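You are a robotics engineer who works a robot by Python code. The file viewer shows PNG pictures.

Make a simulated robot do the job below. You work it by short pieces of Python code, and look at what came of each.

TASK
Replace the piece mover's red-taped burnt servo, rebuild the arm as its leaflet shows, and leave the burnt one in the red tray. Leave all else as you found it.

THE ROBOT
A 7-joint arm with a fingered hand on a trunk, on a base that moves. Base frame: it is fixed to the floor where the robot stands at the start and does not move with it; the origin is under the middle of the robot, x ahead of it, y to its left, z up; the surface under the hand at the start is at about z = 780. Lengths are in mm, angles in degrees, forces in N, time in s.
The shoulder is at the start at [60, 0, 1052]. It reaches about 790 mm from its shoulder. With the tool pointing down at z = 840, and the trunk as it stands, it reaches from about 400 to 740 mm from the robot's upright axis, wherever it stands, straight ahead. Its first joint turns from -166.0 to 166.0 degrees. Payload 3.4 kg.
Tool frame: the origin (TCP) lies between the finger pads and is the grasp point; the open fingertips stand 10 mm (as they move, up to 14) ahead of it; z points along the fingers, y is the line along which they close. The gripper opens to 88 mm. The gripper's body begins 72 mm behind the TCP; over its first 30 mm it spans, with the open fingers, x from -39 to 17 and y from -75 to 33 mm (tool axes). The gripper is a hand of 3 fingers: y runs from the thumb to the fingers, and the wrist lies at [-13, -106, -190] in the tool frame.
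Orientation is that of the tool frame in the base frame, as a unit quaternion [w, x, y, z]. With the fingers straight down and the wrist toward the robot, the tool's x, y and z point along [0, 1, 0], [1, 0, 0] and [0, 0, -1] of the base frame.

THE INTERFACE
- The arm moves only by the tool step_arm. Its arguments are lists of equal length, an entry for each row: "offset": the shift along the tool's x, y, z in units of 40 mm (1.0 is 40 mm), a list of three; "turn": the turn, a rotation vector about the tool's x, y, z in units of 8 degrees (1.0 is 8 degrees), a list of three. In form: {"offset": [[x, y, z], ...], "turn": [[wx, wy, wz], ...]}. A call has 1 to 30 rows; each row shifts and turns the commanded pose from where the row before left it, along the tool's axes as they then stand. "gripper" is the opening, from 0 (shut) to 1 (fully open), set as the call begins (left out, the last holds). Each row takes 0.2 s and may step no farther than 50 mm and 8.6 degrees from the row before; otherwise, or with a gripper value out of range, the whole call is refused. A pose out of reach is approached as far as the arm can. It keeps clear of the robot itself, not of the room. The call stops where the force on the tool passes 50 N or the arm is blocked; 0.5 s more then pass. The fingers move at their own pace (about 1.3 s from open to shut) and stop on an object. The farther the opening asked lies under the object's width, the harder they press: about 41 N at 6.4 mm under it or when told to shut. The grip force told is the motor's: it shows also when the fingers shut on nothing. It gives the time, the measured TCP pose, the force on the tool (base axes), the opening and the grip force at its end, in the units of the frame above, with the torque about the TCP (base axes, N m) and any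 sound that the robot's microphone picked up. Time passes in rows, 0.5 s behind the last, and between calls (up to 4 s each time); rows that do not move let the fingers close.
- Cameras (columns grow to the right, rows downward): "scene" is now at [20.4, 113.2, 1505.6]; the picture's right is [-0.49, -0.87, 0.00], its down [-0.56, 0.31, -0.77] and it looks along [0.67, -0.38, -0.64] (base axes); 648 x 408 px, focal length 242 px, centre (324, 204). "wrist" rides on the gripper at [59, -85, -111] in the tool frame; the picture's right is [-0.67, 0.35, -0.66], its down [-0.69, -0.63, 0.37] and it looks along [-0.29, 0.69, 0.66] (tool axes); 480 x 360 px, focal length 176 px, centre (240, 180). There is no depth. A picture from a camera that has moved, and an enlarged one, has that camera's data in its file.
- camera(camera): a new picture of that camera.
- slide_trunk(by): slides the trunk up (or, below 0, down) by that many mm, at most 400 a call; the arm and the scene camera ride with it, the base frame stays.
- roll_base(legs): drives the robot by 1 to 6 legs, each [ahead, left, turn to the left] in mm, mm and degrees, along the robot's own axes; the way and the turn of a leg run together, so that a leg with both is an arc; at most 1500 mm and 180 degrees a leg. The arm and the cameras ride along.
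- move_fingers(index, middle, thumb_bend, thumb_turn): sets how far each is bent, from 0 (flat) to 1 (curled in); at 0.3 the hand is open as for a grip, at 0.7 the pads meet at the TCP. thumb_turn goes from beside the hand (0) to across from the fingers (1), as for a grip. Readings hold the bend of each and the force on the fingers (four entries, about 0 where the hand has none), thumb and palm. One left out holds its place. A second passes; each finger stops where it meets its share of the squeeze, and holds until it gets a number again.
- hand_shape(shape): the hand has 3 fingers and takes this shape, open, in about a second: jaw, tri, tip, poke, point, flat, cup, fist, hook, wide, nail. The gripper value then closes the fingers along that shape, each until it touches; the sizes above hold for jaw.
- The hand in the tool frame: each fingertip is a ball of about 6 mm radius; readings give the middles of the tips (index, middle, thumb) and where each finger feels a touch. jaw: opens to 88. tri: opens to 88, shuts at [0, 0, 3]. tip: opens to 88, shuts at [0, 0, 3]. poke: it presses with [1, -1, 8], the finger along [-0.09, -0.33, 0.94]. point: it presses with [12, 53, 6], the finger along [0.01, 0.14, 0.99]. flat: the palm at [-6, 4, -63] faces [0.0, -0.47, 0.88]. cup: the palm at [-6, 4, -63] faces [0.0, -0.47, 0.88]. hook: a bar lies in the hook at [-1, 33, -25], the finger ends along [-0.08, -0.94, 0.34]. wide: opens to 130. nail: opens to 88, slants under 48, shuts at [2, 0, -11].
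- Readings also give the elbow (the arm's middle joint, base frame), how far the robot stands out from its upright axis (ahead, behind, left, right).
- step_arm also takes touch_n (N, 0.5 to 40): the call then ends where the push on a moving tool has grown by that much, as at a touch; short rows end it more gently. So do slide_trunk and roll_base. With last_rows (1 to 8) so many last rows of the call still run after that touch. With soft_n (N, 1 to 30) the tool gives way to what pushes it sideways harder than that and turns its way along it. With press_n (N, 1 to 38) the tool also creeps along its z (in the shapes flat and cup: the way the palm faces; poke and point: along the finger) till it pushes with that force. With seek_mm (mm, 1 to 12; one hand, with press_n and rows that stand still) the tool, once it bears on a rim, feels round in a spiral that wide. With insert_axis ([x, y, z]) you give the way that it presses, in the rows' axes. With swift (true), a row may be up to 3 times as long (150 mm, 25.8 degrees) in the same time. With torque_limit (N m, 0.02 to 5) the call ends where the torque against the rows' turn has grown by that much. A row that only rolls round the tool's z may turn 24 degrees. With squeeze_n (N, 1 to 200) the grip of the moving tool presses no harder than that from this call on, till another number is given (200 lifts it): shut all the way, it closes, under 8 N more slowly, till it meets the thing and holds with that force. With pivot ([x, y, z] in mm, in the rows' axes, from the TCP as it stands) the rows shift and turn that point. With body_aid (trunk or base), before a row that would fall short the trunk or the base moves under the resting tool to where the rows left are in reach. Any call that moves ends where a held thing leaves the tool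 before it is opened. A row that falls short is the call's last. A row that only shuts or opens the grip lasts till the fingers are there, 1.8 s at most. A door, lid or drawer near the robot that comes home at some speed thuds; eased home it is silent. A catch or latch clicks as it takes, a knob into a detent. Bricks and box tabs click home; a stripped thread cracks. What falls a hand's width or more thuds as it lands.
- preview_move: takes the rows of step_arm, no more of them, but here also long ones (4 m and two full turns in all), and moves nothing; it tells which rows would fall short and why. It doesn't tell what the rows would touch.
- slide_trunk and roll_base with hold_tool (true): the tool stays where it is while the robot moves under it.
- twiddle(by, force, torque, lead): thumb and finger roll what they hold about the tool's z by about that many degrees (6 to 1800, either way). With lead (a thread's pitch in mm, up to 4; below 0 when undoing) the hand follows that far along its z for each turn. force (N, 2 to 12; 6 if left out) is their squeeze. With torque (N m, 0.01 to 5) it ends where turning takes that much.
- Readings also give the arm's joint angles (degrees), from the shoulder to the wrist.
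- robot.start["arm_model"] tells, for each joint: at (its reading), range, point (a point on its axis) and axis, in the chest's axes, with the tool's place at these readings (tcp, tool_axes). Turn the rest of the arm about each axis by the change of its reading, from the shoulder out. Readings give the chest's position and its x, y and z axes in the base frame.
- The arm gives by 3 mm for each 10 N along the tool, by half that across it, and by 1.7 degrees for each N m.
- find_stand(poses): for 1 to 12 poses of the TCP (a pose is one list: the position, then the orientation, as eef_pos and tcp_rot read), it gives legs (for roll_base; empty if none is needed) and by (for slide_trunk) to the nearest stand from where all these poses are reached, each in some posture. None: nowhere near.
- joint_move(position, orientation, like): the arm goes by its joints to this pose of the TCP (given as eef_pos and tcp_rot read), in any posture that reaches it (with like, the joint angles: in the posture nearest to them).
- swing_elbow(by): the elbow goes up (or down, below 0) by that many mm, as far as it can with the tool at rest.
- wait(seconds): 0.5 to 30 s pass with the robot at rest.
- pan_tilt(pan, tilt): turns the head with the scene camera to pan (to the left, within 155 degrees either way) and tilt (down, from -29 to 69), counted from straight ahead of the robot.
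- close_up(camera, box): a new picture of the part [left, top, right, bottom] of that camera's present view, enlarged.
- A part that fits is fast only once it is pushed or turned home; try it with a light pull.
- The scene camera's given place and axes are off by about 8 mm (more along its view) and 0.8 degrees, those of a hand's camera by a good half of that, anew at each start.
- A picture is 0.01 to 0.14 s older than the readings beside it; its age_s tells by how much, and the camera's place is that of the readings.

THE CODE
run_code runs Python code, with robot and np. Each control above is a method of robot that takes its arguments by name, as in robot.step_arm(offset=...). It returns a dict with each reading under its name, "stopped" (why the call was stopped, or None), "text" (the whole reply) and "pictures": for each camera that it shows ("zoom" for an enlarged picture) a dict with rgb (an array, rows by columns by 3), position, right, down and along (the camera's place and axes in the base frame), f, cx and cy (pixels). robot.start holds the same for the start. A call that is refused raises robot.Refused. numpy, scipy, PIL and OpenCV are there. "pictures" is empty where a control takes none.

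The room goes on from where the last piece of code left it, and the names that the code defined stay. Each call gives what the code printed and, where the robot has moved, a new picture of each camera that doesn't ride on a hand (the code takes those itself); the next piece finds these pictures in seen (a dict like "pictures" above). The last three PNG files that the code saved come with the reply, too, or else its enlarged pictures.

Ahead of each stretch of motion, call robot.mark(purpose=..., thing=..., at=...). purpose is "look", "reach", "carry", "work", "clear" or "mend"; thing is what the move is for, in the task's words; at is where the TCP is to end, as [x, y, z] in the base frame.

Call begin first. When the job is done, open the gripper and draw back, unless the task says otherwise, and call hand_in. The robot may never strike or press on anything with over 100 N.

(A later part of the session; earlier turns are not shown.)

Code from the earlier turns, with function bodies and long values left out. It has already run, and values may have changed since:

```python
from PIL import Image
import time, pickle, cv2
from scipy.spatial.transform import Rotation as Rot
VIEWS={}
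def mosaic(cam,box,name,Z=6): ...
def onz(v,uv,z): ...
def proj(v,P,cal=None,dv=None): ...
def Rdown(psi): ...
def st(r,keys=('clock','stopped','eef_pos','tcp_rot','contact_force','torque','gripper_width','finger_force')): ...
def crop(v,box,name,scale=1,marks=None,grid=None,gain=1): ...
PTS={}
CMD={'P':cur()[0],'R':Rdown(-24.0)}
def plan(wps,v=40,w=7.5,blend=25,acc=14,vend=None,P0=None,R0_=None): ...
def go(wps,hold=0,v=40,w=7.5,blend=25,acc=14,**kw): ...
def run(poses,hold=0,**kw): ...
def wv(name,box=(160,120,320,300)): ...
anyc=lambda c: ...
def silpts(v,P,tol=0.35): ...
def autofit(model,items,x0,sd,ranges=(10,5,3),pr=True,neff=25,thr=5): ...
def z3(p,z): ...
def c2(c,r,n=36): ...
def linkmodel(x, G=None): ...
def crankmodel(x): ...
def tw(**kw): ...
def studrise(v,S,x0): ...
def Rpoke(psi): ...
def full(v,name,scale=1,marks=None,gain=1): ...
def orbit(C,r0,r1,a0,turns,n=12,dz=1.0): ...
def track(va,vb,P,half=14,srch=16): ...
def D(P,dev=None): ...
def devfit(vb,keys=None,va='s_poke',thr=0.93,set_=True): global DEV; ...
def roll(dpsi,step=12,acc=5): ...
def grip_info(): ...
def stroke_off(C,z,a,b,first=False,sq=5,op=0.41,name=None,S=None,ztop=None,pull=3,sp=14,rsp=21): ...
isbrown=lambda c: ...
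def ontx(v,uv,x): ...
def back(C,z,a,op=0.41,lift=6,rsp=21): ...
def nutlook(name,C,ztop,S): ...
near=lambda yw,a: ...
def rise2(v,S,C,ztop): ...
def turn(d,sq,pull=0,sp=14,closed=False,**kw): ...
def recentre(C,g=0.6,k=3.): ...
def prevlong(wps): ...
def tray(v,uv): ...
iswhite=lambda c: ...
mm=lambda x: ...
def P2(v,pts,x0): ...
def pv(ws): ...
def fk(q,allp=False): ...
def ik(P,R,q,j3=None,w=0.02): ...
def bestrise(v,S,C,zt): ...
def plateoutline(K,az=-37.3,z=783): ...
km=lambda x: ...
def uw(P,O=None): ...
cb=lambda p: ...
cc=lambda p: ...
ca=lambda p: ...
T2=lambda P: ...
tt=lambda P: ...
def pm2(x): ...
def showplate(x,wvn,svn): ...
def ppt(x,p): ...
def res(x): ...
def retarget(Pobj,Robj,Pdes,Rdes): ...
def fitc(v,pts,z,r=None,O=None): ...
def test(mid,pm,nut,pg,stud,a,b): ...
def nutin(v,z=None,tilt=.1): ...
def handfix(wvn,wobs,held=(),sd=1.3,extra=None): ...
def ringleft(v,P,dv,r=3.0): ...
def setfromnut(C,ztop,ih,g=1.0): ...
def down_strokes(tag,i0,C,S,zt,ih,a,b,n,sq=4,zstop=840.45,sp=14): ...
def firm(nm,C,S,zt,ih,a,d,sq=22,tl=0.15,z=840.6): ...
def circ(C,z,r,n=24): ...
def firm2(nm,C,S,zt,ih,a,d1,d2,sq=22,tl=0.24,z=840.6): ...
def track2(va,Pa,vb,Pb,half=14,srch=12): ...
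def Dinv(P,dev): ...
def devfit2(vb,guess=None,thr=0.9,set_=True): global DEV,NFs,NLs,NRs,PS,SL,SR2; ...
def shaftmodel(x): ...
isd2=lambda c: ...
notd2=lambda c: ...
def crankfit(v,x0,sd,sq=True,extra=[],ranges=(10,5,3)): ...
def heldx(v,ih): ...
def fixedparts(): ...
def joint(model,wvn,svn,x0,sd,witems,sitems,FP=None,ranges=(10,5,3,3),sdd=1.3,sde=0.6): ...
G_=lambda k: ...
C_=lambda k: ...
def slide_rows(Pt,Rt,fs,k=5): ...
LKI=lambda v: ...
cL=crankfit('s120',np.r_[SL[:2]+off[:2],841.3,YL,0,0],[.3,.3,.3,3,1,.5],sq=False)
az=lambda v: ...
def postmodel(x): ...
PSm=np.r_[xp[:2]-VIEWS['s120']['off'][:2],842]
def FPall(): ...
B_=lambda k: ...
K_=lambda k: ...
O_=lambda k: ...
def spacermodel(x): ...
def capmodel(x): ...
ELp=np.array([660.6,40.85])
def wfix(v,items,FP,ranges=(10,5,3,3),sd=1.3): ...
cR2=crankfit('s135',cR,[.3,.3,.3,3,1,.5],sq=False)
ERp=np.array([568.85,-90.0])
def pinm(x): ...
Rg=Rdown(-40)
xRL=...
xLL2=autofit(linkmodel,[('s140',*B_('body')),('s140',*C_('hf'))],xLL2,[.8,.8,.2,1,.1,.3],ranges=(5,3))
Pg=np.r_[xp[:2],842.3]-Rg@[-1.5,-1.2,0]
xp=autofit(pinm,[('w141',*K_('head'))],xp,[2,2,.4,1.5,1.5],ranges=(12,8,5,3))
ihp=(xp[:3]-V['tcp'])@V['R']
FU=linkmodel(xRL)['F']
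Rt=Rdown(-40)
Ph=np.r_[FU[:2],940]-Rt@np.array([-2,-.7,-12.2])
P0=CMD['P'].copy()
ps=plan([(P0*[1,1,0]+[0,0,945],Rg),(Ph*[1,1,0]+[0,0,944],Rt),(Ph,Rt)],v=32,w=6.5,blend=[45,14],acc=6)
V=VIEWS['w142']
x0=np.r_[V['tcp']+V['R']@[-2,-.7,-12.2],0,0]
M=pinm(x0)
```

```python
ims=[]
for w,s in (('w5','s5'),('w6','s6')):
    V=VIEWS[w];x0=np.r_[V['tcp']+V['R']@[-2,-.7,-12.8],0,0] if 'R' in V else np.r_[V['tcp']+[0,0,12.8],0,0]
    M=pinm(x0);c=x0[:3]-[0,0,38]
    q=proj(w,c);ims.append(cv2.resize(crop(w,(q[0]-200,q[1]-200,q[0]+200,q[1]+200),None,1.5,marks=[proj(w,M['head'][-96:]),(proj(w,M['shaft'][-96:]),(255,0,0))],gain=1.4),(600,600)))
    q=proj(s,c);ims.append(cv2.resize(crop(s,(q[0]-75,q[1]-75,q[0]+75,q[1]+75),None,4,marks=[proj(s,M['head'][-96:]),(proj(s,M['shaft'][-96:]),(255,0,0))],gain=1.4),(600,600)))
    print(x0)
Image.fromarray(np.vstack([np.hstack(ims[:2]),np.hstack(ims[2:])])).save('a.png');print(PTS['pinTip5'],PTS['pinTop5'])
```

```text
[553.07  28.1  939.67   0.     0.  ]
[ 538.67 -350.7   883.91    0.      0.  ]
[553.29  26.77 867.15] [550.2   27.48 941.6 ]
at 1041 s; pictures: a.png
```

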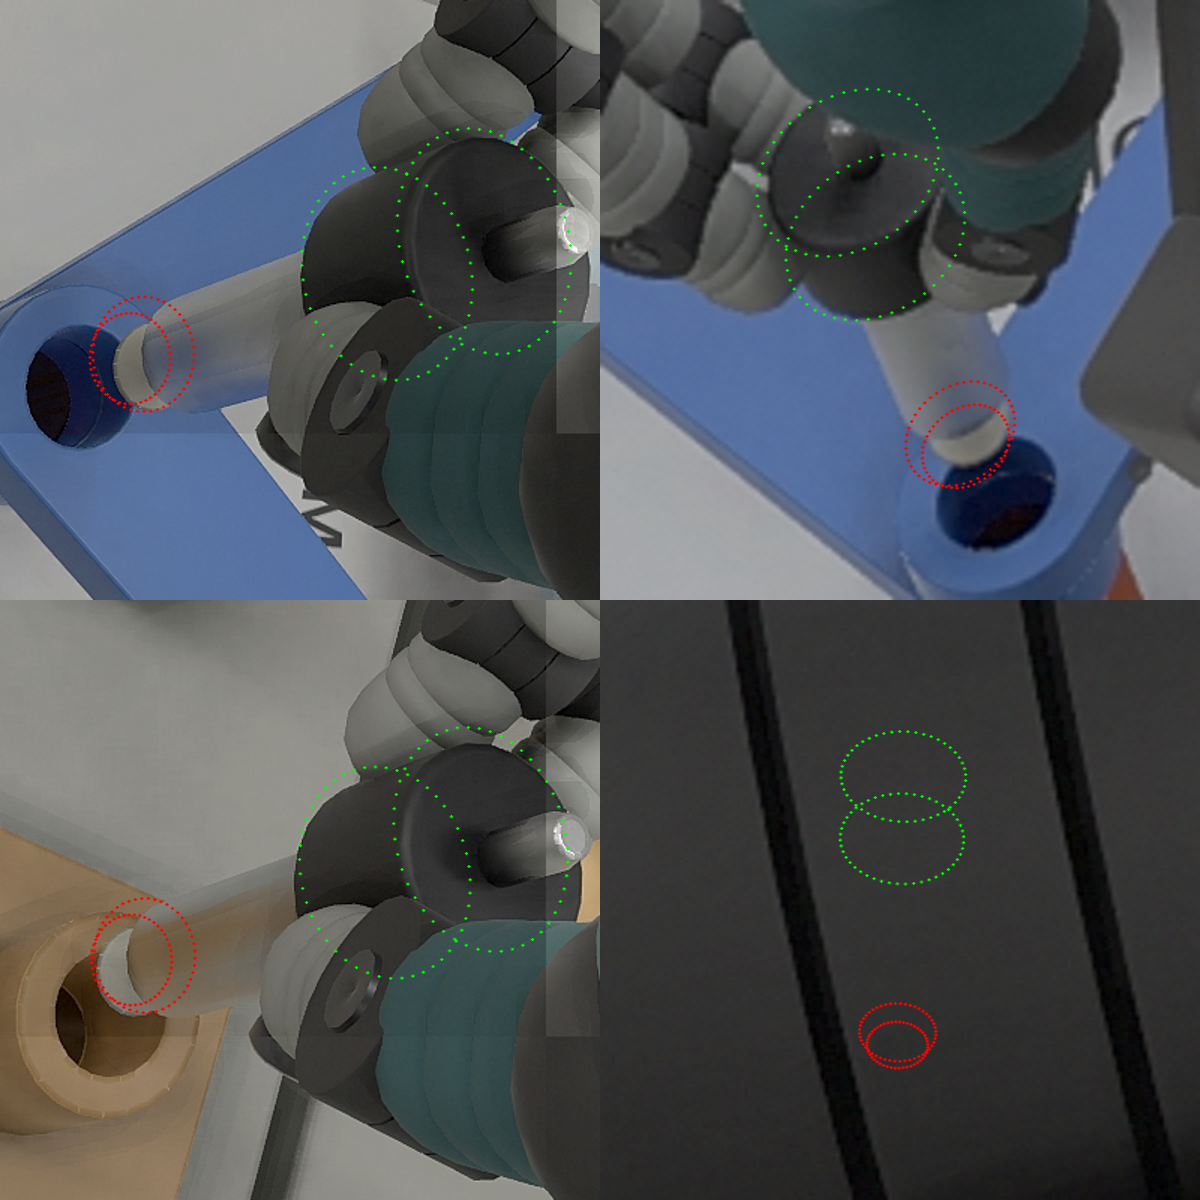

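```python
def pinm2(x,G):
    # G: head r, head top, head bottom, tip r, tip end
    Rm=Rot.from_rotvec(np.radians([x[3],x[4],0])).as_matrix();f=lambda p:x[:3]+p@Rm.T
    return dict(head=f(np.vstack([z3(c2([0,0],G[0],48),z) for z in np.linspace(-G[1]-.8,-G[2]+.8,6)]+[z3(c2([0,0],G[0]-.8,48),-G[1]),z3(c2([0,0],G[0]-.8,48),-G[2])])),
      top=f(z3(c2([0,0],1.55,20),0)),
      tip=f(np.vstack([z3(c2([0,0],G[3],48),z) for z in np.linspace(-G[4]+4,-G[4]+.4,3)]+[z3(c2([0,0],G[3]-.3,48),-G[4])])),
      shaft=f(np.vstack([z3(c2([0,0],6,64),z) for z in np.linspace(-G[2]-8,-G[4]+9,14)])),T=x[:3],E=f(np.array([0,0,-G[4]])))
iswh=lambda c:(c.min(-1)>85)&(c[...,0]>=c[...,2]+3)&(c.max(-1)-c.min(-1)<28)
def m3(x):
    G=x[18:23];o={}
    for t,p in (('a',x[:5]),('b',np.r_[x[:3]+x[5:8],x[3:5]]),('c',x[8:13]),('e',x[13:18])):
        for k,P in pinm2(p,G).items(): o[t+k]=P
    return o
def start(w,uvtop,uvtip,ztop,L=71):
    T=onz(w,np.array(uvtop,float),ztop);E=onz(w,np.array(uvtip,float),ztop-L);a=(T-E)/L;return np.r_[T,np.degrees(-a[1]),np.degrees(a[0])]
q5=proj('w5',np.array([553.07,28.1,939.67-38]));q6=proj('w6',np.array([538.67,-350.7,883.91-38]))
s5_=start('w5',np.floor(q5-200)+np.array([574,231])/1.5,np.floor(q5-200)+np.array([155,367])/1.5,940.3)
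s6_=start('w6',np.floor(q6-200)+np.array([570,237])/1.5,np.floor(q6-200)+np.array([138,371])/1.5,884.5)
sc_=start('w142',np.array([250,400])+np.array([970,350])/2,np.array([250,400])+np.array([388,540])/2,940.5)
print(s5_,s6_,sc_)
x0=np.r_[s5_,0,0,0,sc_,s6_,10,10,24,4.7,71];sd=np.r_[2,2,2,3,3,.6,.6,.6,2,2,2,3,3,2,2,2,3,3,.15,1,1,.4,2]
it=[]
for t,v in (('a','w5'),('b','s5'),('c','w142'),('e','w6')):
    it+=[(v,t+'head','sil',isd2,notd2),(v,t+'top','curve',anyc,None),(v,t+'tip','sil',iswh,None)]
xf=autofit(m3,it,x0,sd,ranges=(10,6,4,3));M=m3(xf);PG2=xf[18:23];print(PG2,M['cT'],M['cE'],M['aT'],M['aE'])
ims=[]
for t,v,h in (('a','w5',200),('b','s5',75),('c','w142',200),('e','w6',200)):
    q=proj(v,(M[t+'T']+M[t+'E'])/2+[0,0,3]);ims.append(cv2.resize(crop(v,(q[0]-h,q[1]-h,q[0]+h,q[1]+h),None,300/h,marks=[proj(v,np.vstack([M[t+'head'][-96:],M[t+'top']])),(proj(v,M[t+'tip'][-48:]),(255,0,0)),(proj(v,M[t+'shaft'][silpts(v,M[t+'shaft'])[0]]),(255,255,0))],gain=1.4),(600,600)))
Image.fromarray(np.vstack([np.hstack(ims[:2]),np.hstack(ims[2:])])).save('a.png')
```

```text
[551.86  26.78 940.3   -0.67  -2.35] [ 536.26 -350.1   884.5    -0.68   -0.87] [543.52  32.35 940.5   -0.3   -0.37]
auto [ 551.26   26.97  940.87   -0.7    -2.56   -0.29    0.15   -0.21  543.6    31.93  940.11   -0.07   -0.39  536.19 -349.63  885.02   -0.65   -0.74
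    9.96    8.91   24.89    4.57   71.28] sd [0.53 0.13 0.56 0.16 0.53 0.33 0.15 0.51 0.14 0.57 0.58 0.56 0.17 0.15 0.58 0.59 0.54 0.17 0.07 0.21 0.26 0.09 1.19] [('w5', 'ahead', 18, 0.1), ('w5', 'atop', 19, 1.0), ('w5', 'atip', 5, 0.1), ('s5', 'bhead', 10, 0.1), ('s5', 'btop', 13, 0.2), ('s5', 'btip', 4, 0.0), ('w142', 'chead', 18, 0.1), ('w142', 'ctop', 20, 1.0), ('w142', 'ctip', 14, 0.2), ('w6', 'ehead', 21, 0.3), ('w6', 'etop', 19, 0.8), ('w6', 'etip', 12, 0.4)]
[ 9.96  8.91 24.89  4.57 71.28] [543.6   31.93 940.11] [544.08  31.85 868.83] [551.26  26.97 940.87] [554.45  26.09 869.67]
at 1041 s; pictures: a.png
```

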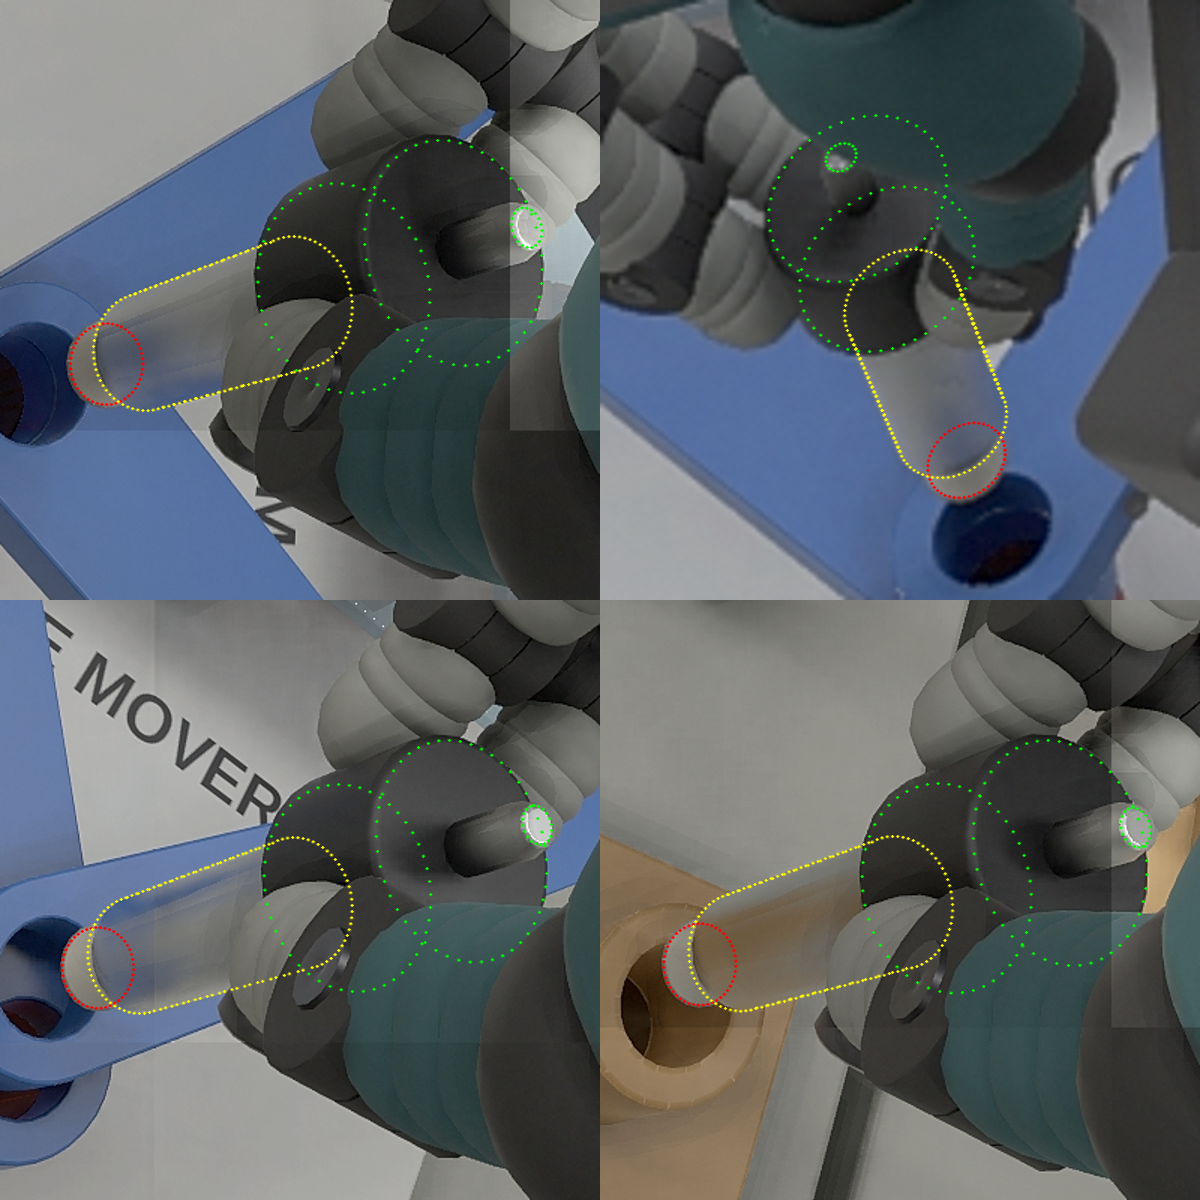

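```python
FP=FPall();MR=linkmodel(xRL);ML=linkmodel(xLL2);FP['RLb']=MR['body'];FP['RLh']=MR['hf'];FP['LLb']=ML['body'];FP['LLh']=ML['hf'];FP['crankR']=crankmodel(cR2)['body']
d=wfix('w142',[B_('RLb'),C_('RLh'),B_('LLb'),O_('postb'),G_('nutF'),C_('studF')],FP)
xp=xf[8:13].copy();V=VIEWS['w142'];ihp=((xp[:3]-V['tcp'])@V['R'],V['R'].T@Rot.from_rotvec(np.radians([xp[3],xp[4],0])).as_matrix())
E=pinm2(xp,PG2)['E']+d;print(E,FU,d)
assert np.linalg.norm(E[:2]-FU[:2])<3
CMD['P']=CMD['P']+d;CMD['var']=0.15**2;P0,R0=CMD['P'].copy(),CMD['R'];o=P0-E
tips=[np.r_[FU[:2],z] for z in (866,862.5,859.5,857,854.6)]+[np.r_[FU[:2]+[-.8,0],852.6]]+[np.r_[FU[:2]+(np.array([535.6,31.2])-FU[:2])*f,852.4] for f in (.3,.5,.7,.88,1)]
r=run([(t+o,R0) for t in tips],hold=1,touch_n=2.5);grip_info()
wv('w143',box=(120,120,360,300))
crop('w143',(250,400,850,850),'a.png',2,gain=1.3)
```

```text
auto [-0.77 -0.4   0.14] sd [0.04 0.08 0.13] [('w142', 'RLb', 29, 0.2), ('w142', 'RLh', 33, 0.7), ('w142', 'LLb', 133, 0.2), ('w142', 'postb', 38, 1.0), ('w142', 'nutF', 75, 0.3), ('w142', 'studF', 24, 0.3)]
[543.31  31.45 868.96] [543.99  31.62 858.19] [-0.77 -0.4   0.14]
t 1043.8 stop: None | P [538.5  33.  911.6] est [537.7   32.63 910.59] yaw -40.10 tilt [-0.2   0.16] err [0.87 0.4  1.09] F [0.2 0.7 0.5] T [0.02, 0.0, 0.01] w 11.9 ff 13.7
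  >> ['touch: [[3.8, 5.5, 3.0], [-7.5, 7.6, 2.2], [0.5, -9.9, 1.5]]']
   tips [5.5, 8.9, 3.5] [1.4, -13.8, 1.3] touch [[3.8, 5.5, 3.0], [-7.5, 7.6, 2.2], [0.5, -9.9, 1.5]] ff 9.0 0.0 J [-48.7, -1.3, -14.5, 140.0, -62.7, 31.5, 102.6]
at 1044 s; pictures: scene, a.png
```

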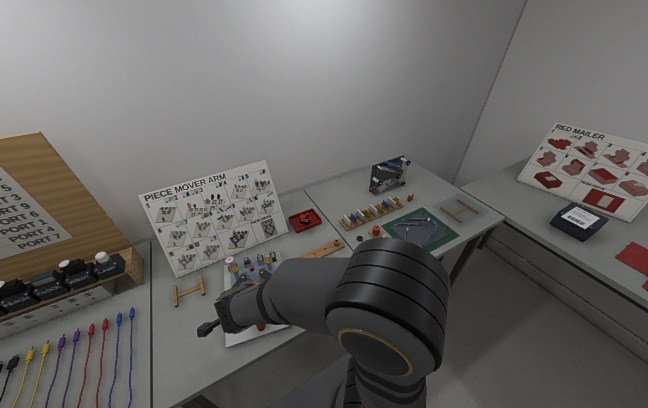

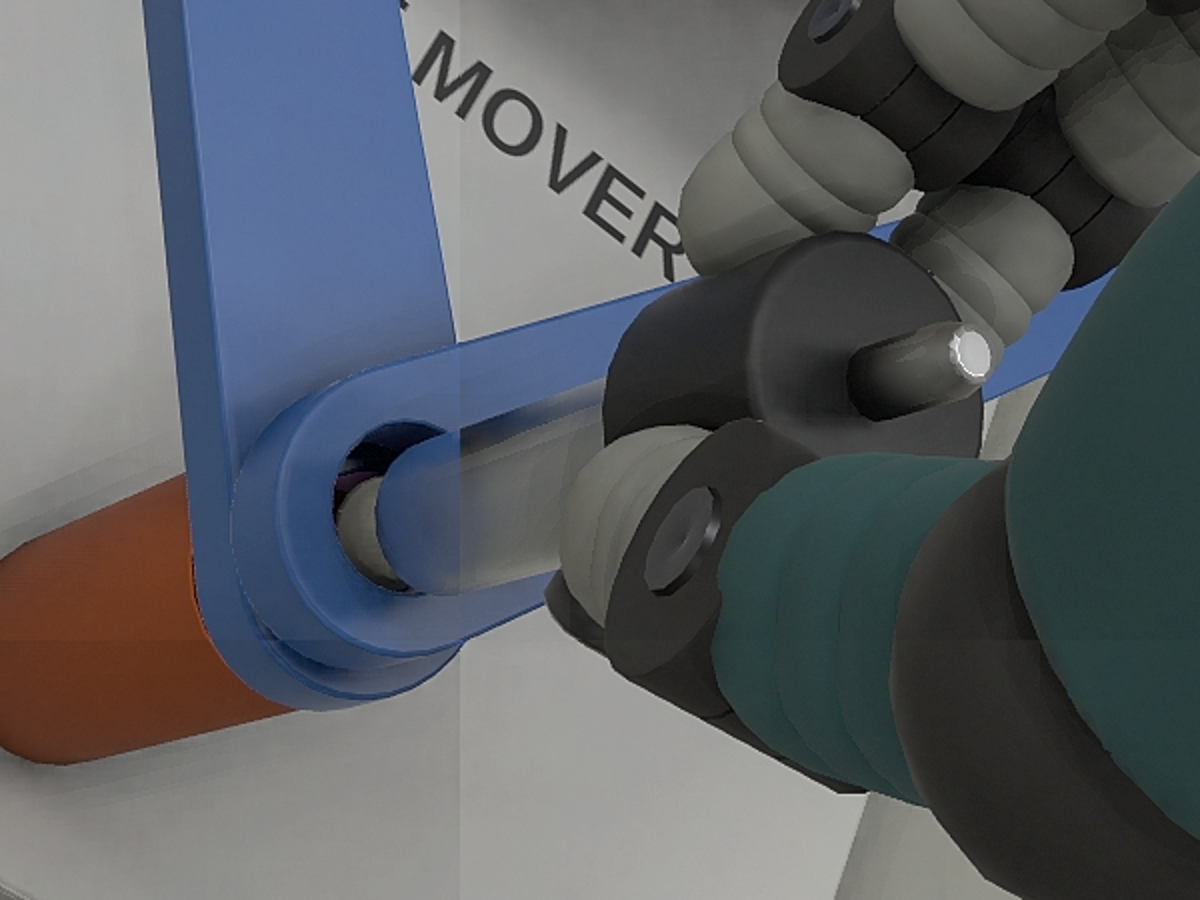

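```python
def pinstate(v):
    V=VIEWS[v]
    d=wfix(v,[O_('postb'),G_('nutF'),C_('studF'),B_('LLb')],FP)
    xr=autofit(linkmodel,[(v,*B_('body')),(v,*C_('hf'))],np.r_[xRL[:3]-d,104,xRL[4:]],[.7,.7,.2,2,.1,.3],ranges=(14,8,5,3));xr[:3]+=d
    xl=autofit(linkmodel,[(v,*B_('body'))],np.r_[xLL2[:3]-d,xLL2[3:]],[.7,.7,.1,1,.05,.3],ranges=(8,5,3));xl[:3]+=d
    a=(V['R']@ihp[1])[:,2];x0=np.r_[V['tcp']+V['R']@ihp[0],np.degrees(-a[1]),np.degrees(a[0])]
    xp=autofit(lambda x:pinm2(x,PG2),[(v,*K_('head')),(v,*C_('top')),(v,'tip','sil',iswh,None)],x0,[.5,.5,.3,1,1],ranges=(6,4,3));xp[:3]+=d
    print('upper',linkmodel(xr)['F'],'lower',linkmodel(xl)['F'],'post',PSm,'tip',pinm2(xp,PG2)['E'],'top',xp,'d',d)
    return d,xr,xl,xp
d,xr,xl,xp=pinstate('w143')
M=pinm2(xp,PG2)
crop('w143',(300,530,620,800),'a.png',3.5,gain=1.3,marks=[proj('w143',np.vstack([linkmodel(xr)['body'],linkmodel(xr)['hf']])-d),(proj('w143',linkmodel(xl)['body']-d),(255,255,0)),(proj('w143',M['tip'][-48:]-d),(255,0,0))])
```

```text
auto [ 0.92 -0.26 -0.71] sd [0.06 0.08 0.13] [('w143', 'postb', 44, 0.8), ('w143', 'nutF', 77, 0.6), ('w143', 'studF', 24, 0.1), ('w143', 'LLb', 131, 0.2)]
auto [567.96 -88.63 858.18 104.17  -0.32  -0.12] sd [0.15 0.16 0.19 0.08 0.09 0.29] [('w143', 'body', 26, 0.1), ('w143', 'hf', 28, 0.5)]
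auto [ 659.26   40.83  849.98 -175.65   -0.25   -0.06] sd [0.12 0.1  0.1  0.07 0.05 0.29] [('w143', 'body', 131, 0.1)]
auto [535.22  31.16 923.79   0.28  -0.33] sd [0.08 0.23 0.23 0.32 0.32] [('w143', 'head', 14, 0.2), ('w143', 'top', 18, 0.7)]
upper [538.38  31.91 858.16] lower [535.94  31.13 849.81] post [536.57  31.35 842.  ] tip [536.55  31.25 851.8 ] top [536.14  30.9  923.08   0.28  -0.33] d [ 0.92 -0.26 -0.71]
at 1044 s; pictures: a.png
```

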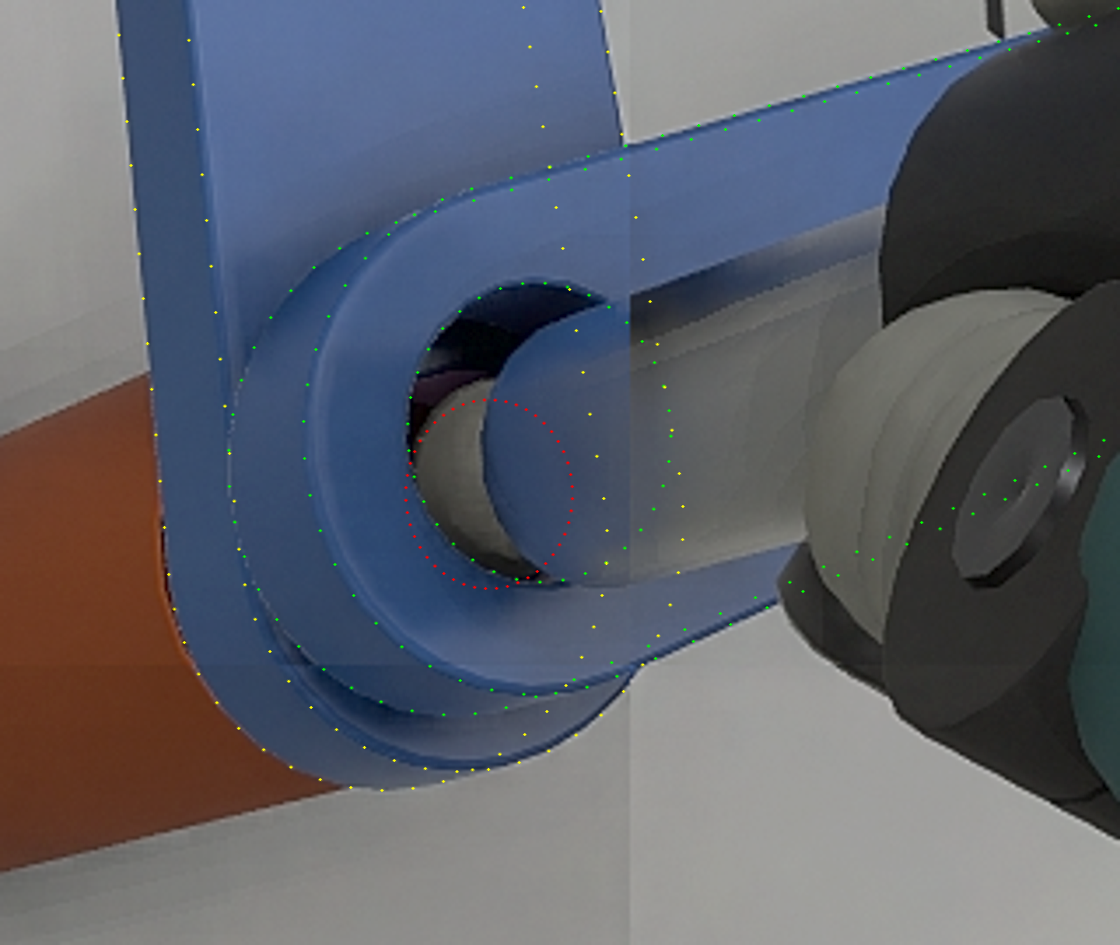

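```python
CMD['P']=CMD['P']+d;CMD['var']=0.15**2;P0,R0=CMD['P'].copy(),CMD['R']
zs=[1,3,5,7,9,11.5,14.5,18,22,26,30,33.5,36.5,38.5,40,41]
ps=[(P0+np.r_[np.array([-.6,-.15])*min(1,z/3)+np.array([.6,.5])*min(1,max(0,z-12)/25),-z],R0) for z in zs]
r=run(ps,hold=1,touch_n=4);grip_info()
wv('w144',box=(120,120,360,300));d,xr,xl,xp=pinstate('w144')
crop('w144',(250,400,850,850),'a.png',2,gain=1.3)
```

```text
t 1047.5 stop: None | P [537.4  33.2 869.8] est [538.54  32.7  868.99] yaw -40.10 tilt [-0.2   0.16] err [-1.3   0.57  0.93] F [ 0.1 -0.5 -0.7] T [0.04, -0.03, 0.01] w 12.0 ff 13.9
  >> ['touch: [[3.9, 5.9, 3.0], [-7.9, 7.5, 3.2], [0.2, -10.2, 2.1]]']
   tips [5.5, 8.9, 3.5] [1.4, -13.8, 1.3] touch [[3.9, 5.9, 3.0], [-7.9, 7.5, 3.2], [0.2, -10.2, 2.1]] ff 9.1 0.1 J [-48.7, 7.0, -14.7, 141.2, -76.0, 26.6, 119.2] 
auto [-0.7   0.01  0.37] sd [0.04 0.09 0.1 ] [('w144', 'postb', 36, 0.3), ('w144', 'nutF', 78, 0.8), ('w144', 'studF', 23, 0.1), ('w144', 'LLb', 85, 0.8)]
auto [568.42 -90.29 857.08 103.98  -0.31  -0.09] sd [0.67 0.33 0.2  0.32 0.1  0.3 ] [('w144', 'hf', 8, 0.7)]
auto [ 660.58   40.28  848.93 -176.05   -0.25    0.05] sd [0.19 0.13 0.1  0.08 0.05 0.28] [('w144', 'body', 98, 0.2)]
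auto [535.89  31.31 882.36   0.34  -0.33] sd [0.07 0.21 0.21 0.26 0.36] [('w144', 'head', 18, 0.2), ('w144', 'top', 17, 0.5)]
upper [537.62  30.63 858.13] lower [535.57  31.71 849.85] post [536.57  31.35 842.  ] tip [535.6   31.74 811.44] top [535.19  31.32 882.72   0.34  -0.33] d [-0.7   0.01  0.37]
at 1047 s; pictures: scene, a.png
```

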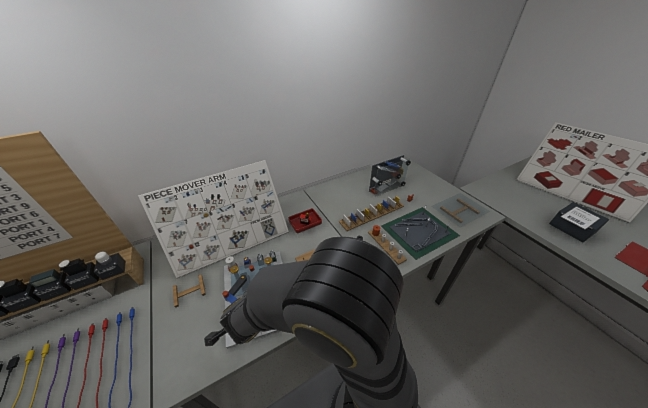

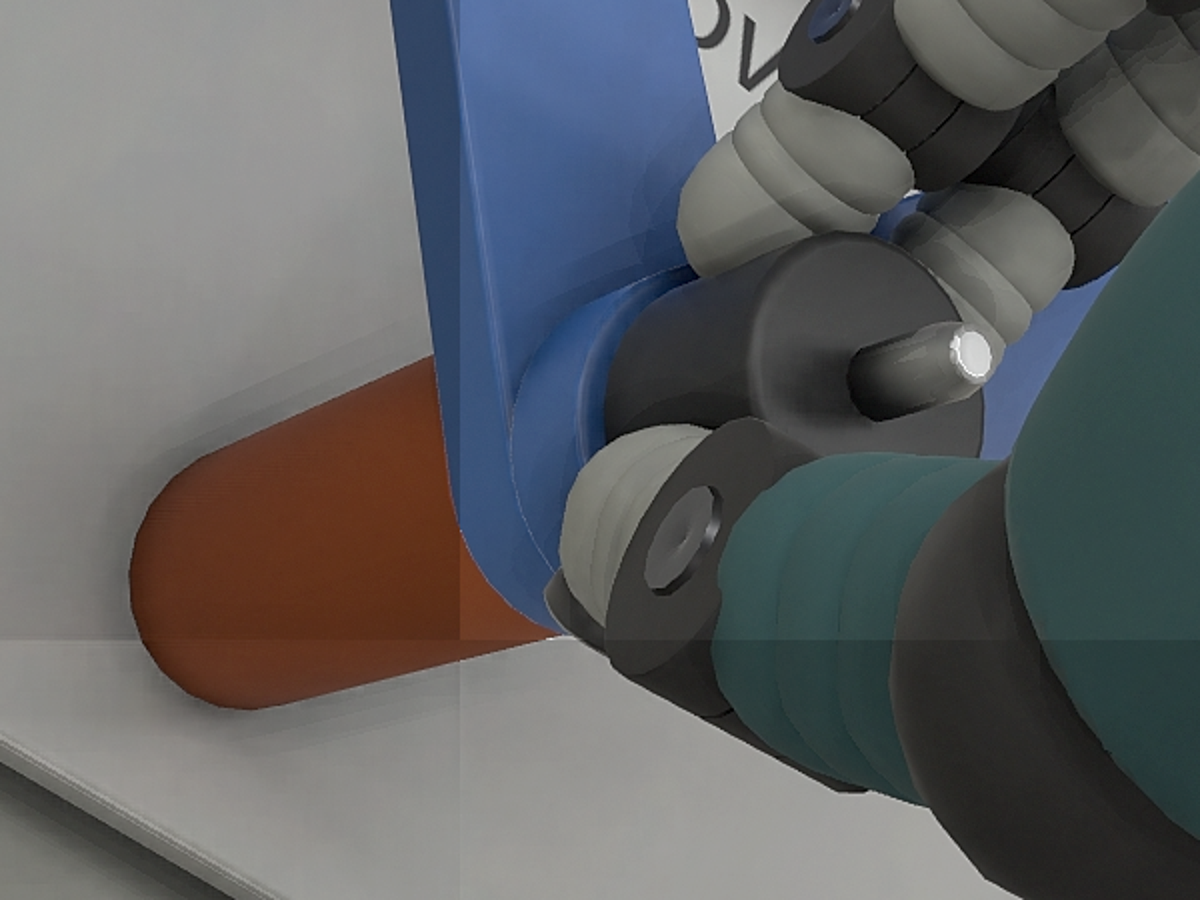

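```python
P0,R0=CMD['P'].copy(),CMD['R']
r=run([(P0+[.2*min(z,1),0,-z],R0) for z in (.6,1.2,1.8,2.4,3.0)],hold=1,touch_n=5);grip_info()
wv('w145',box=(120,120,360,300));d,xr,xl,xp=pinstate('w145')
crop('w145',(250,400,850,850),'a.png',2,gain=1.3)
```

```text
t 1048.8 stop: None | P [537.7  33.9 867.7] est [538.66  32.75 866.1 ] yaw -40.10 tilt [-0.2   0.16] err [-0.96  1.15  1.6 ] F [0.  0.  3.2] T [-0.04, -0.01, -0.05] w 12.0 ff 13.6
  >> ['touch: [[3.5, 5.9, 3.1], [-6.9, 7.7, 2.7], [0.3, -9.9, 2.5]]']
   tips [5.5, 8.9, 3.5] [1.4, -13.8, 1.3] touch [[3.5, 5.9, 3.1], [-6.9, 7.7, 2.7], [0.3, -9.9, 2.5]] ff 9.0 0.0 J [-48.7, 7.5, -14.6, 141.0, -76.5, 26.5, 119.8] 
auto [ 0.56 -0.88  0.8 ] sd [0.04 0.09 0.1 ] [('w145', 'postb', 35, 0.3), ('w145', 'nutF', 76, 0.7), ('w145', 'studF', 23, 0.1), ('w145', 'LLb', 86, 0.7)]
auto [567.34 -90.03 856.69 103.49  -0.34  -0.09] sd [0.67 0.29 0.2  0.32 0.1  0.3 ] [('w145', 'hf', 5, 0.7)]
auto [ 659.42   41.07  848.5  -176.07   -0.25    0.06] sd [0.23 0.13 0.1  0.08 0.05 0.28] [('w145', 'body', 96, 0.2)]
auto [535.44  32.48 880.8   -0.35   0.29] sd [0.07 0.21 0.21 0.28 0.37] [('w145', 'head', 15, 0.3), ('w145', 'top', 19, 0.7)]
upper [538.83  30.24 858.23] lower [535.68  31.65 849.85] post [536.57  31.35 842.  ] tip [535.65  31.16 810.32] top [536.    31.59 881.6   -0.35   0.29] d [ 0.56 -0.88  0.8 ]
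at 1049 s; pictures: scene, a.png
```

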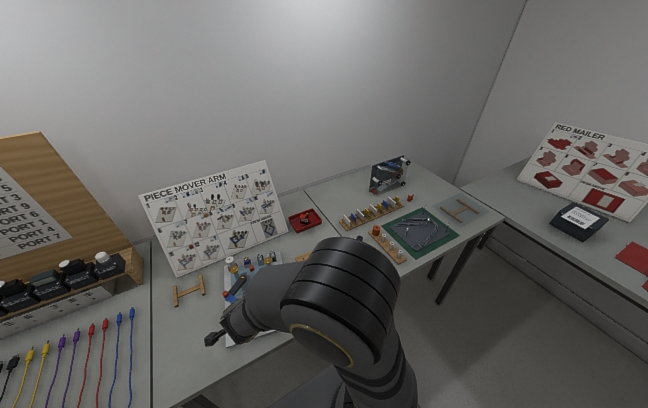

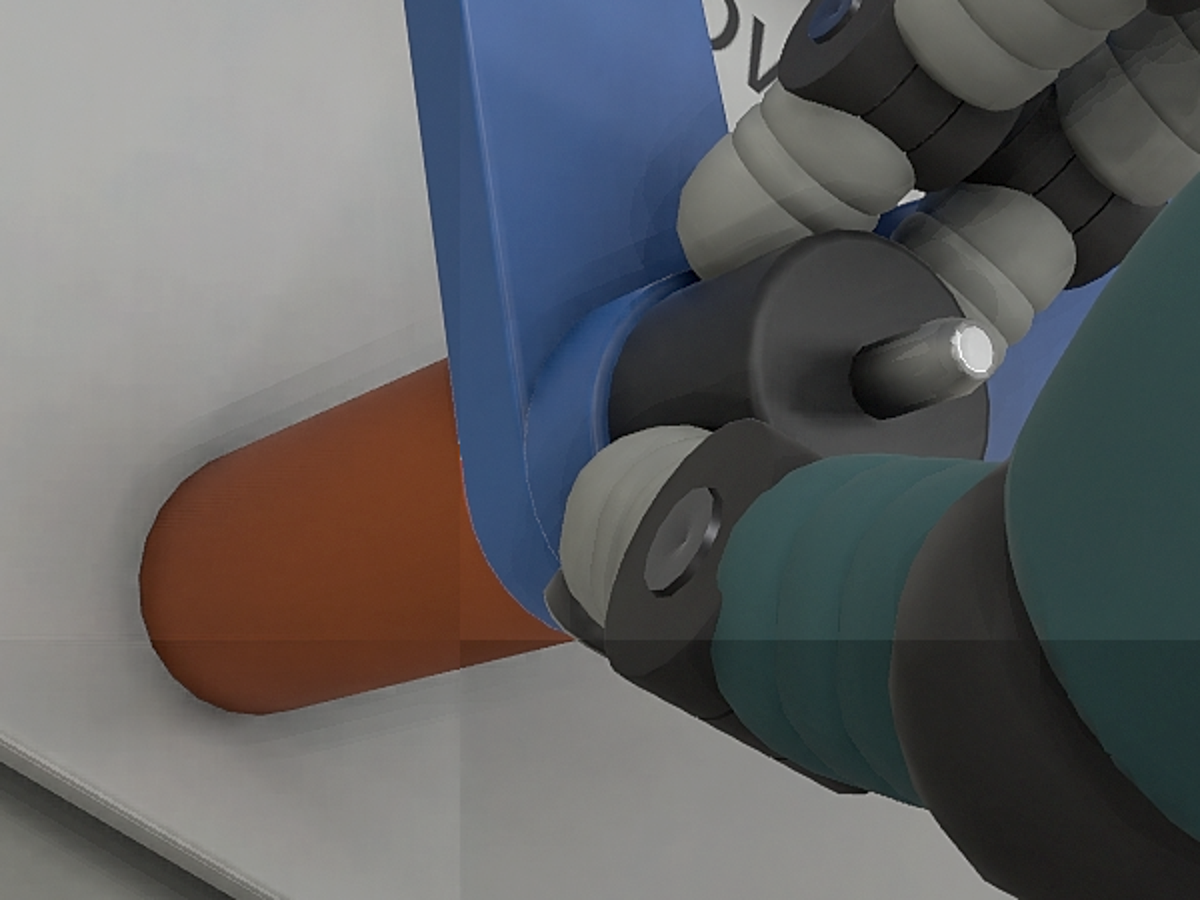

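```python
P0,R0=CMD['P'].copy(),CMD['R']
Pe=np.array([500,-200,985.]);Re=Rdown(-10)
robot.mark(purpose='clear',thing='centre pin',at=Pe.tolist())
ps=plan([(P0+[0,0,70],R0),(Pe,Re)],v=38,w=7.5,blend=28,acc=10,P0=P0+[0,0,2])
print(len(ps),pv(ps));assert 'every' in pv(ps)
r=run([(P0+[0,0,1],R0),(P0+[0,0,2],R0)],gripper=0.45)
r=run(ps,gripper=0.8,hold=1);grip_info()
mosaic('scene',[160,200,376,356],'s146');full('s146','a.png')
wv('w146',box=(0,0,480,360));full('w146','b.png',.5)
```

```text
12 every row is in reach
t 1049.8 stop: None | P [537.2  32.4 868.3] est [538.5   32.71 868.13] yaw -40.10 tilt [-0.3   0.11] err [-1.46 -0.35  0.2 ] F [ 0.2 -0.2  0.6] T [-0.01, -0.02, 0.02] w 28.2 ff 0.0
  >> ['touch: [-, [-7.2, 18.8, 8.7], -]']
t 1053.5 stop: None | P [ 499.6 -200.5  984.9] est [ 499.7  -200.38  984.92] yaw -9.98 tilt [-0.15  0.18] err [-0.4 -0.5 -0.1] F [ 0.6  0.3 -0.6] T [-0.02, 0.04, -0.01] w 70.8 ff 0.1
   tips [4.1, 40.7, 3.1] [0.3, -42.4, 3.4] touch None ff 0.1 0.1 J [-71.2, -42.9, -79.7, 123.1, -42.0, 35.8, -4.0]
at 1053 s; pictures: scene, a.png, b.png
```

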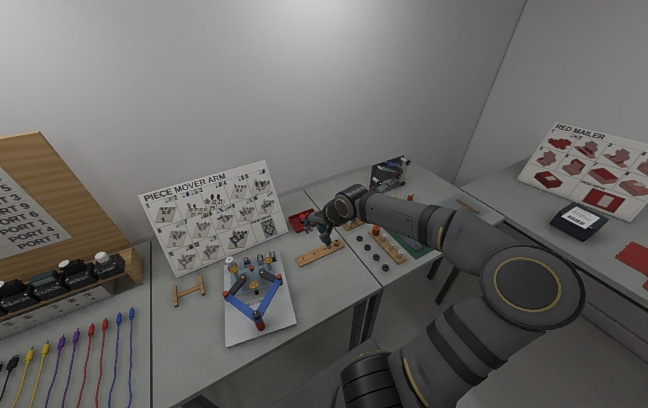

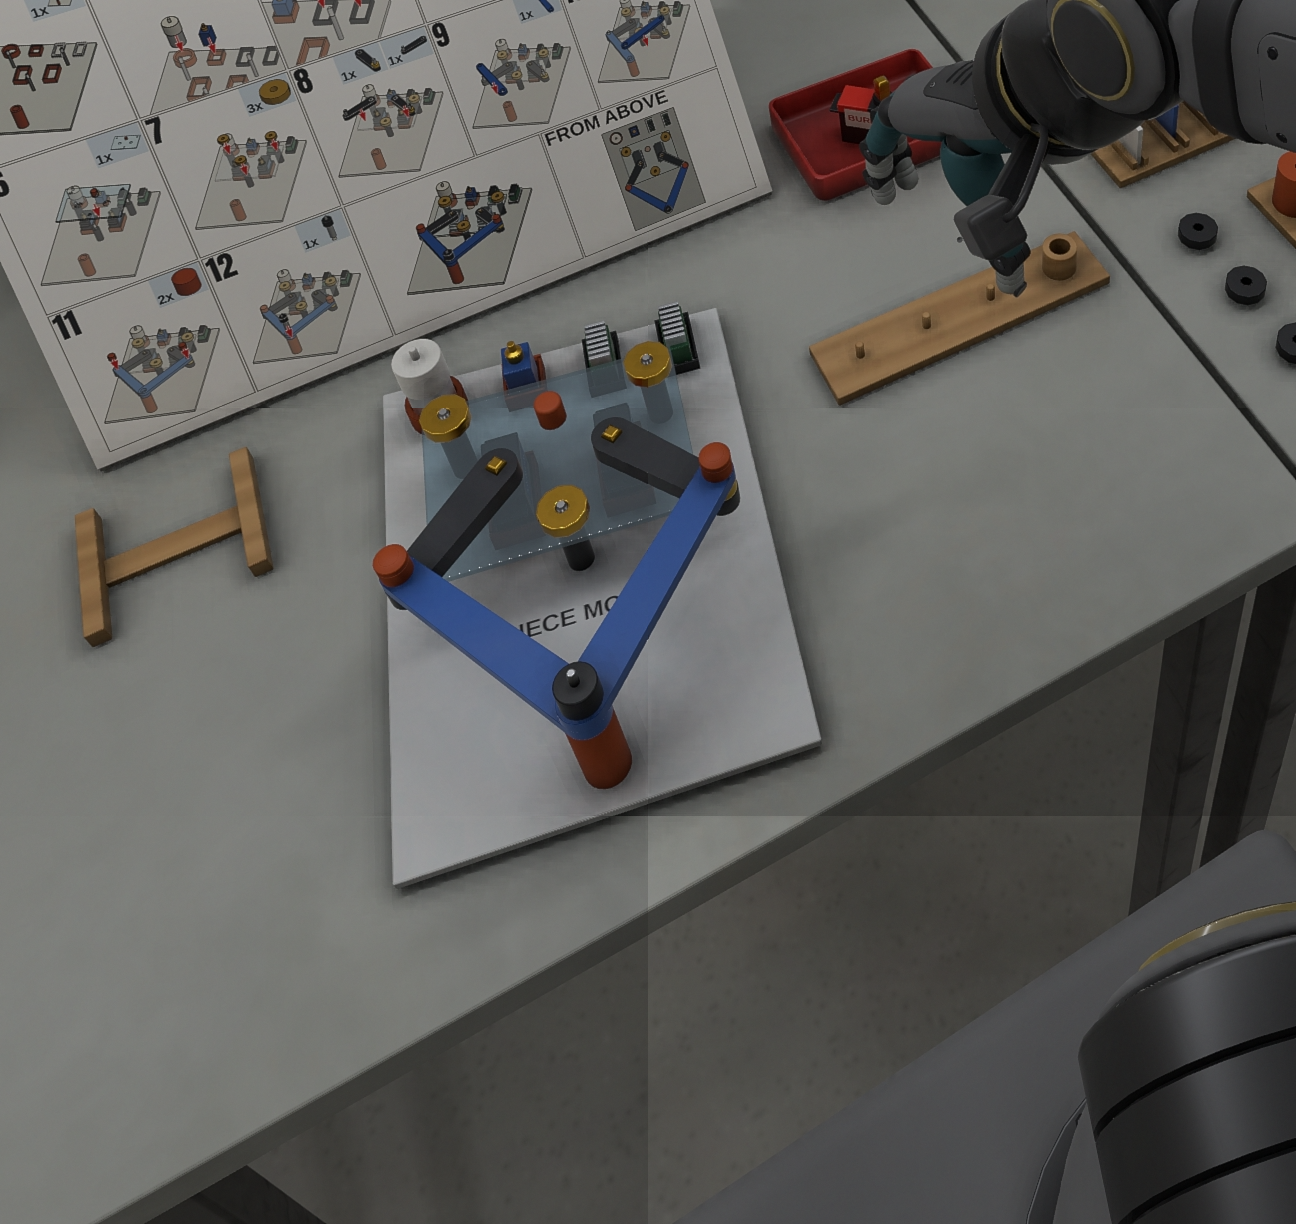

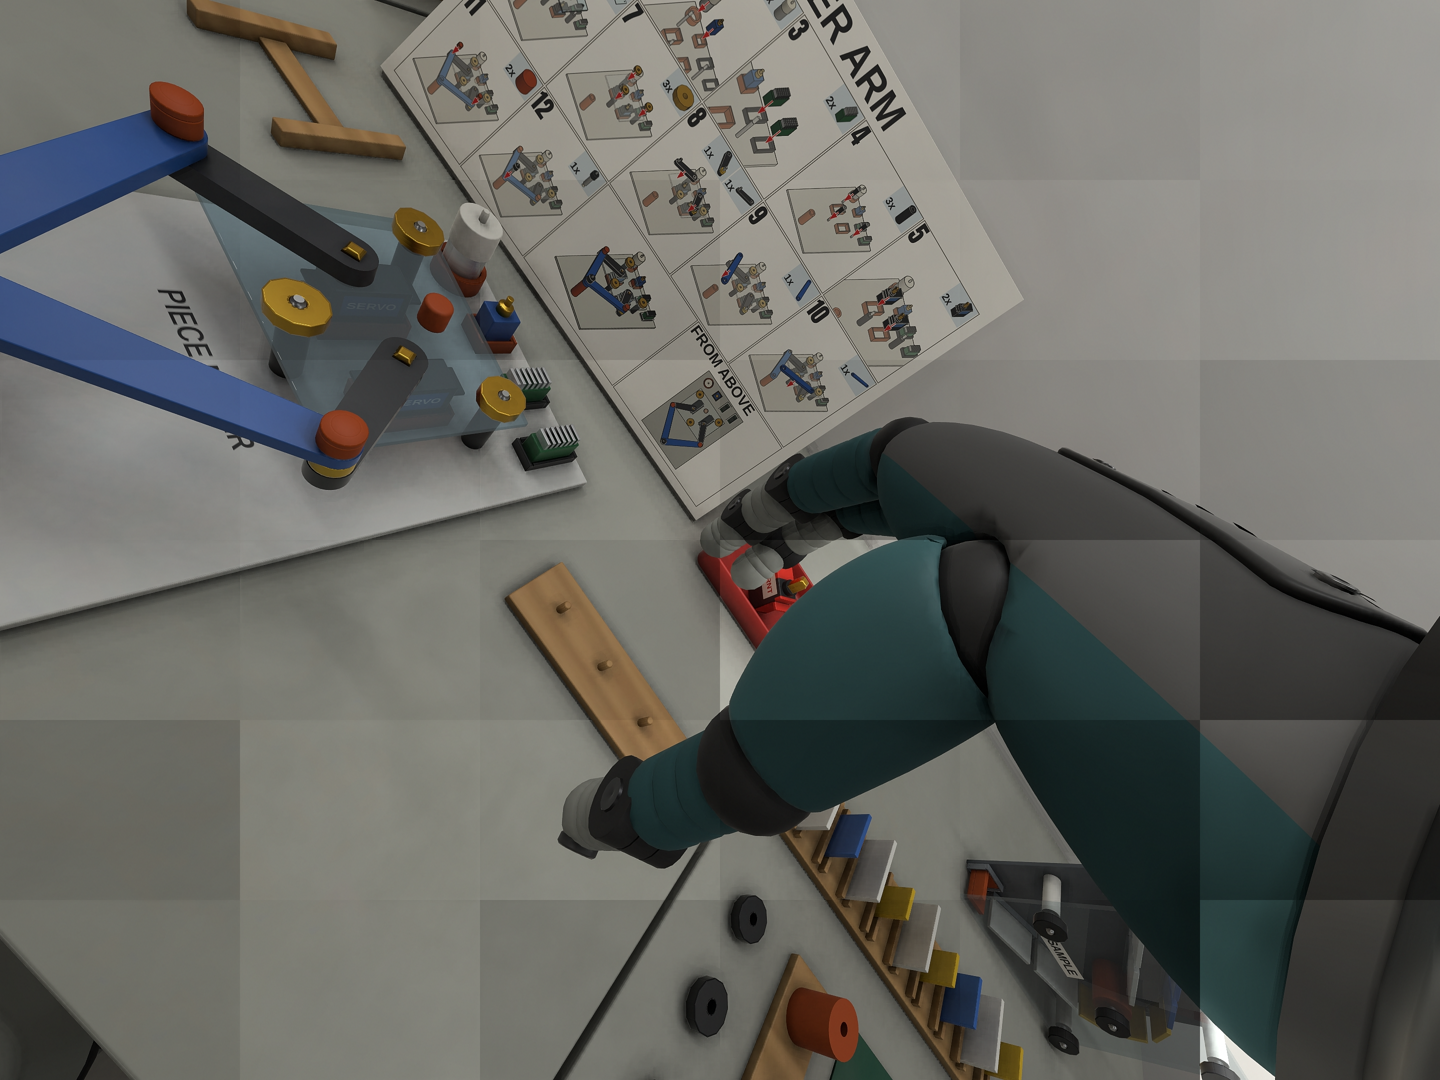

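```python
devfit2('s146')
FP=FPall();d=wfix('w146',[G_('nutF'),G_('nutL'),G_('nutR'),C_('studF'),C_('studR')],FP)
VIEWS['w146']['dv']=np.r_[d,0,0,0]
for nm,c,z in (('capL',ELp,861.5),('capR',ERp,869.7)):
    k=autofit(capmodel,[('w146',*O_('body')),('s146',*O_('body'))],np.r_[c,z,0,0],[2,2,2,2,2],ranges=(10,6,3),pr=False);print(nm,k)
for nm,c in (('crankL',cL),('crankR',cR2)):
    k=autofit(crankmodel,[('w146',*K_('body')),('s146',*K_('body'))],c,[1,1,1,2,1.5,1.5],ranges=(8,5,3),pr=False);print(nm,k)
k=autofit(lambda x:pinm2(x,PG2),[('s146',*K_('head')),('s146',*C_('top'))],np.r_[PSm[:2],882,0,0],[.6,.6,2,1,1],ranges=(8,5,3),pr=False);print('pin',k)
q=proj('s146',np.r_[620,-20,840]);A=crop('s146',(q[0]-240,q[1]-220,q[0]+240,q[1]+300),None,1.6,gain=1.3)
ims=[A]
v='s1';q=proj(v,np.r_[633,-25,840]);ims.append(crop(v,(q[0]-240,q[1]-220,q[0]+240,q[1]+300),None,1.6,gain=1.3))
Image.fromarray(np.hstack([i[:825,:765] for i in ims])).save('a.png')
crop('w146',(1200,700,1560,960),'b.png',3,gain=1.3)
Image.fromarray(np.vstack([robot.start['pictures']['scene']['rgb'],seen['scene']['rgb']])).resize((972,1224)).save('c.png')
```

```text
dev [-12.98   5.34   1.41] fixed off [-0.12  0.08  0.  ] 2 {'bFL': 0.11, 'bFR': 0.09, 'motor': 0.2, 'studF': 0.05, 'knob': 1.03, 'blue': 0.07, 'bBR': 0.24}
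auto [-0.29 -0.17  0.5 ] sd [0.15 0.06 0.18] [('w146', 'nutF', 65, 0.5), ('w146', 'nutL', 72, 0.3), ('w146', 'nutR', 75, 0.3), ('w146', 'studF', 24, 0.3), ('w146', 'studR', 24, 0.2)]
capL [660.63  40.72 861.47  -0.66   0.55]
capR [568.55 -89.58 869.21   0.69   0.95]
crankL [673.2  -28.89 841.37 100.64   0.79  -0.13]
crankR [638.38 -77.64 841.28 189.22   0.74  -0.5 ]
pin [536.24  30.91 880.38   0.05  -0.27]
at 1053 s; pictures: a.png, b.png, c.png
```

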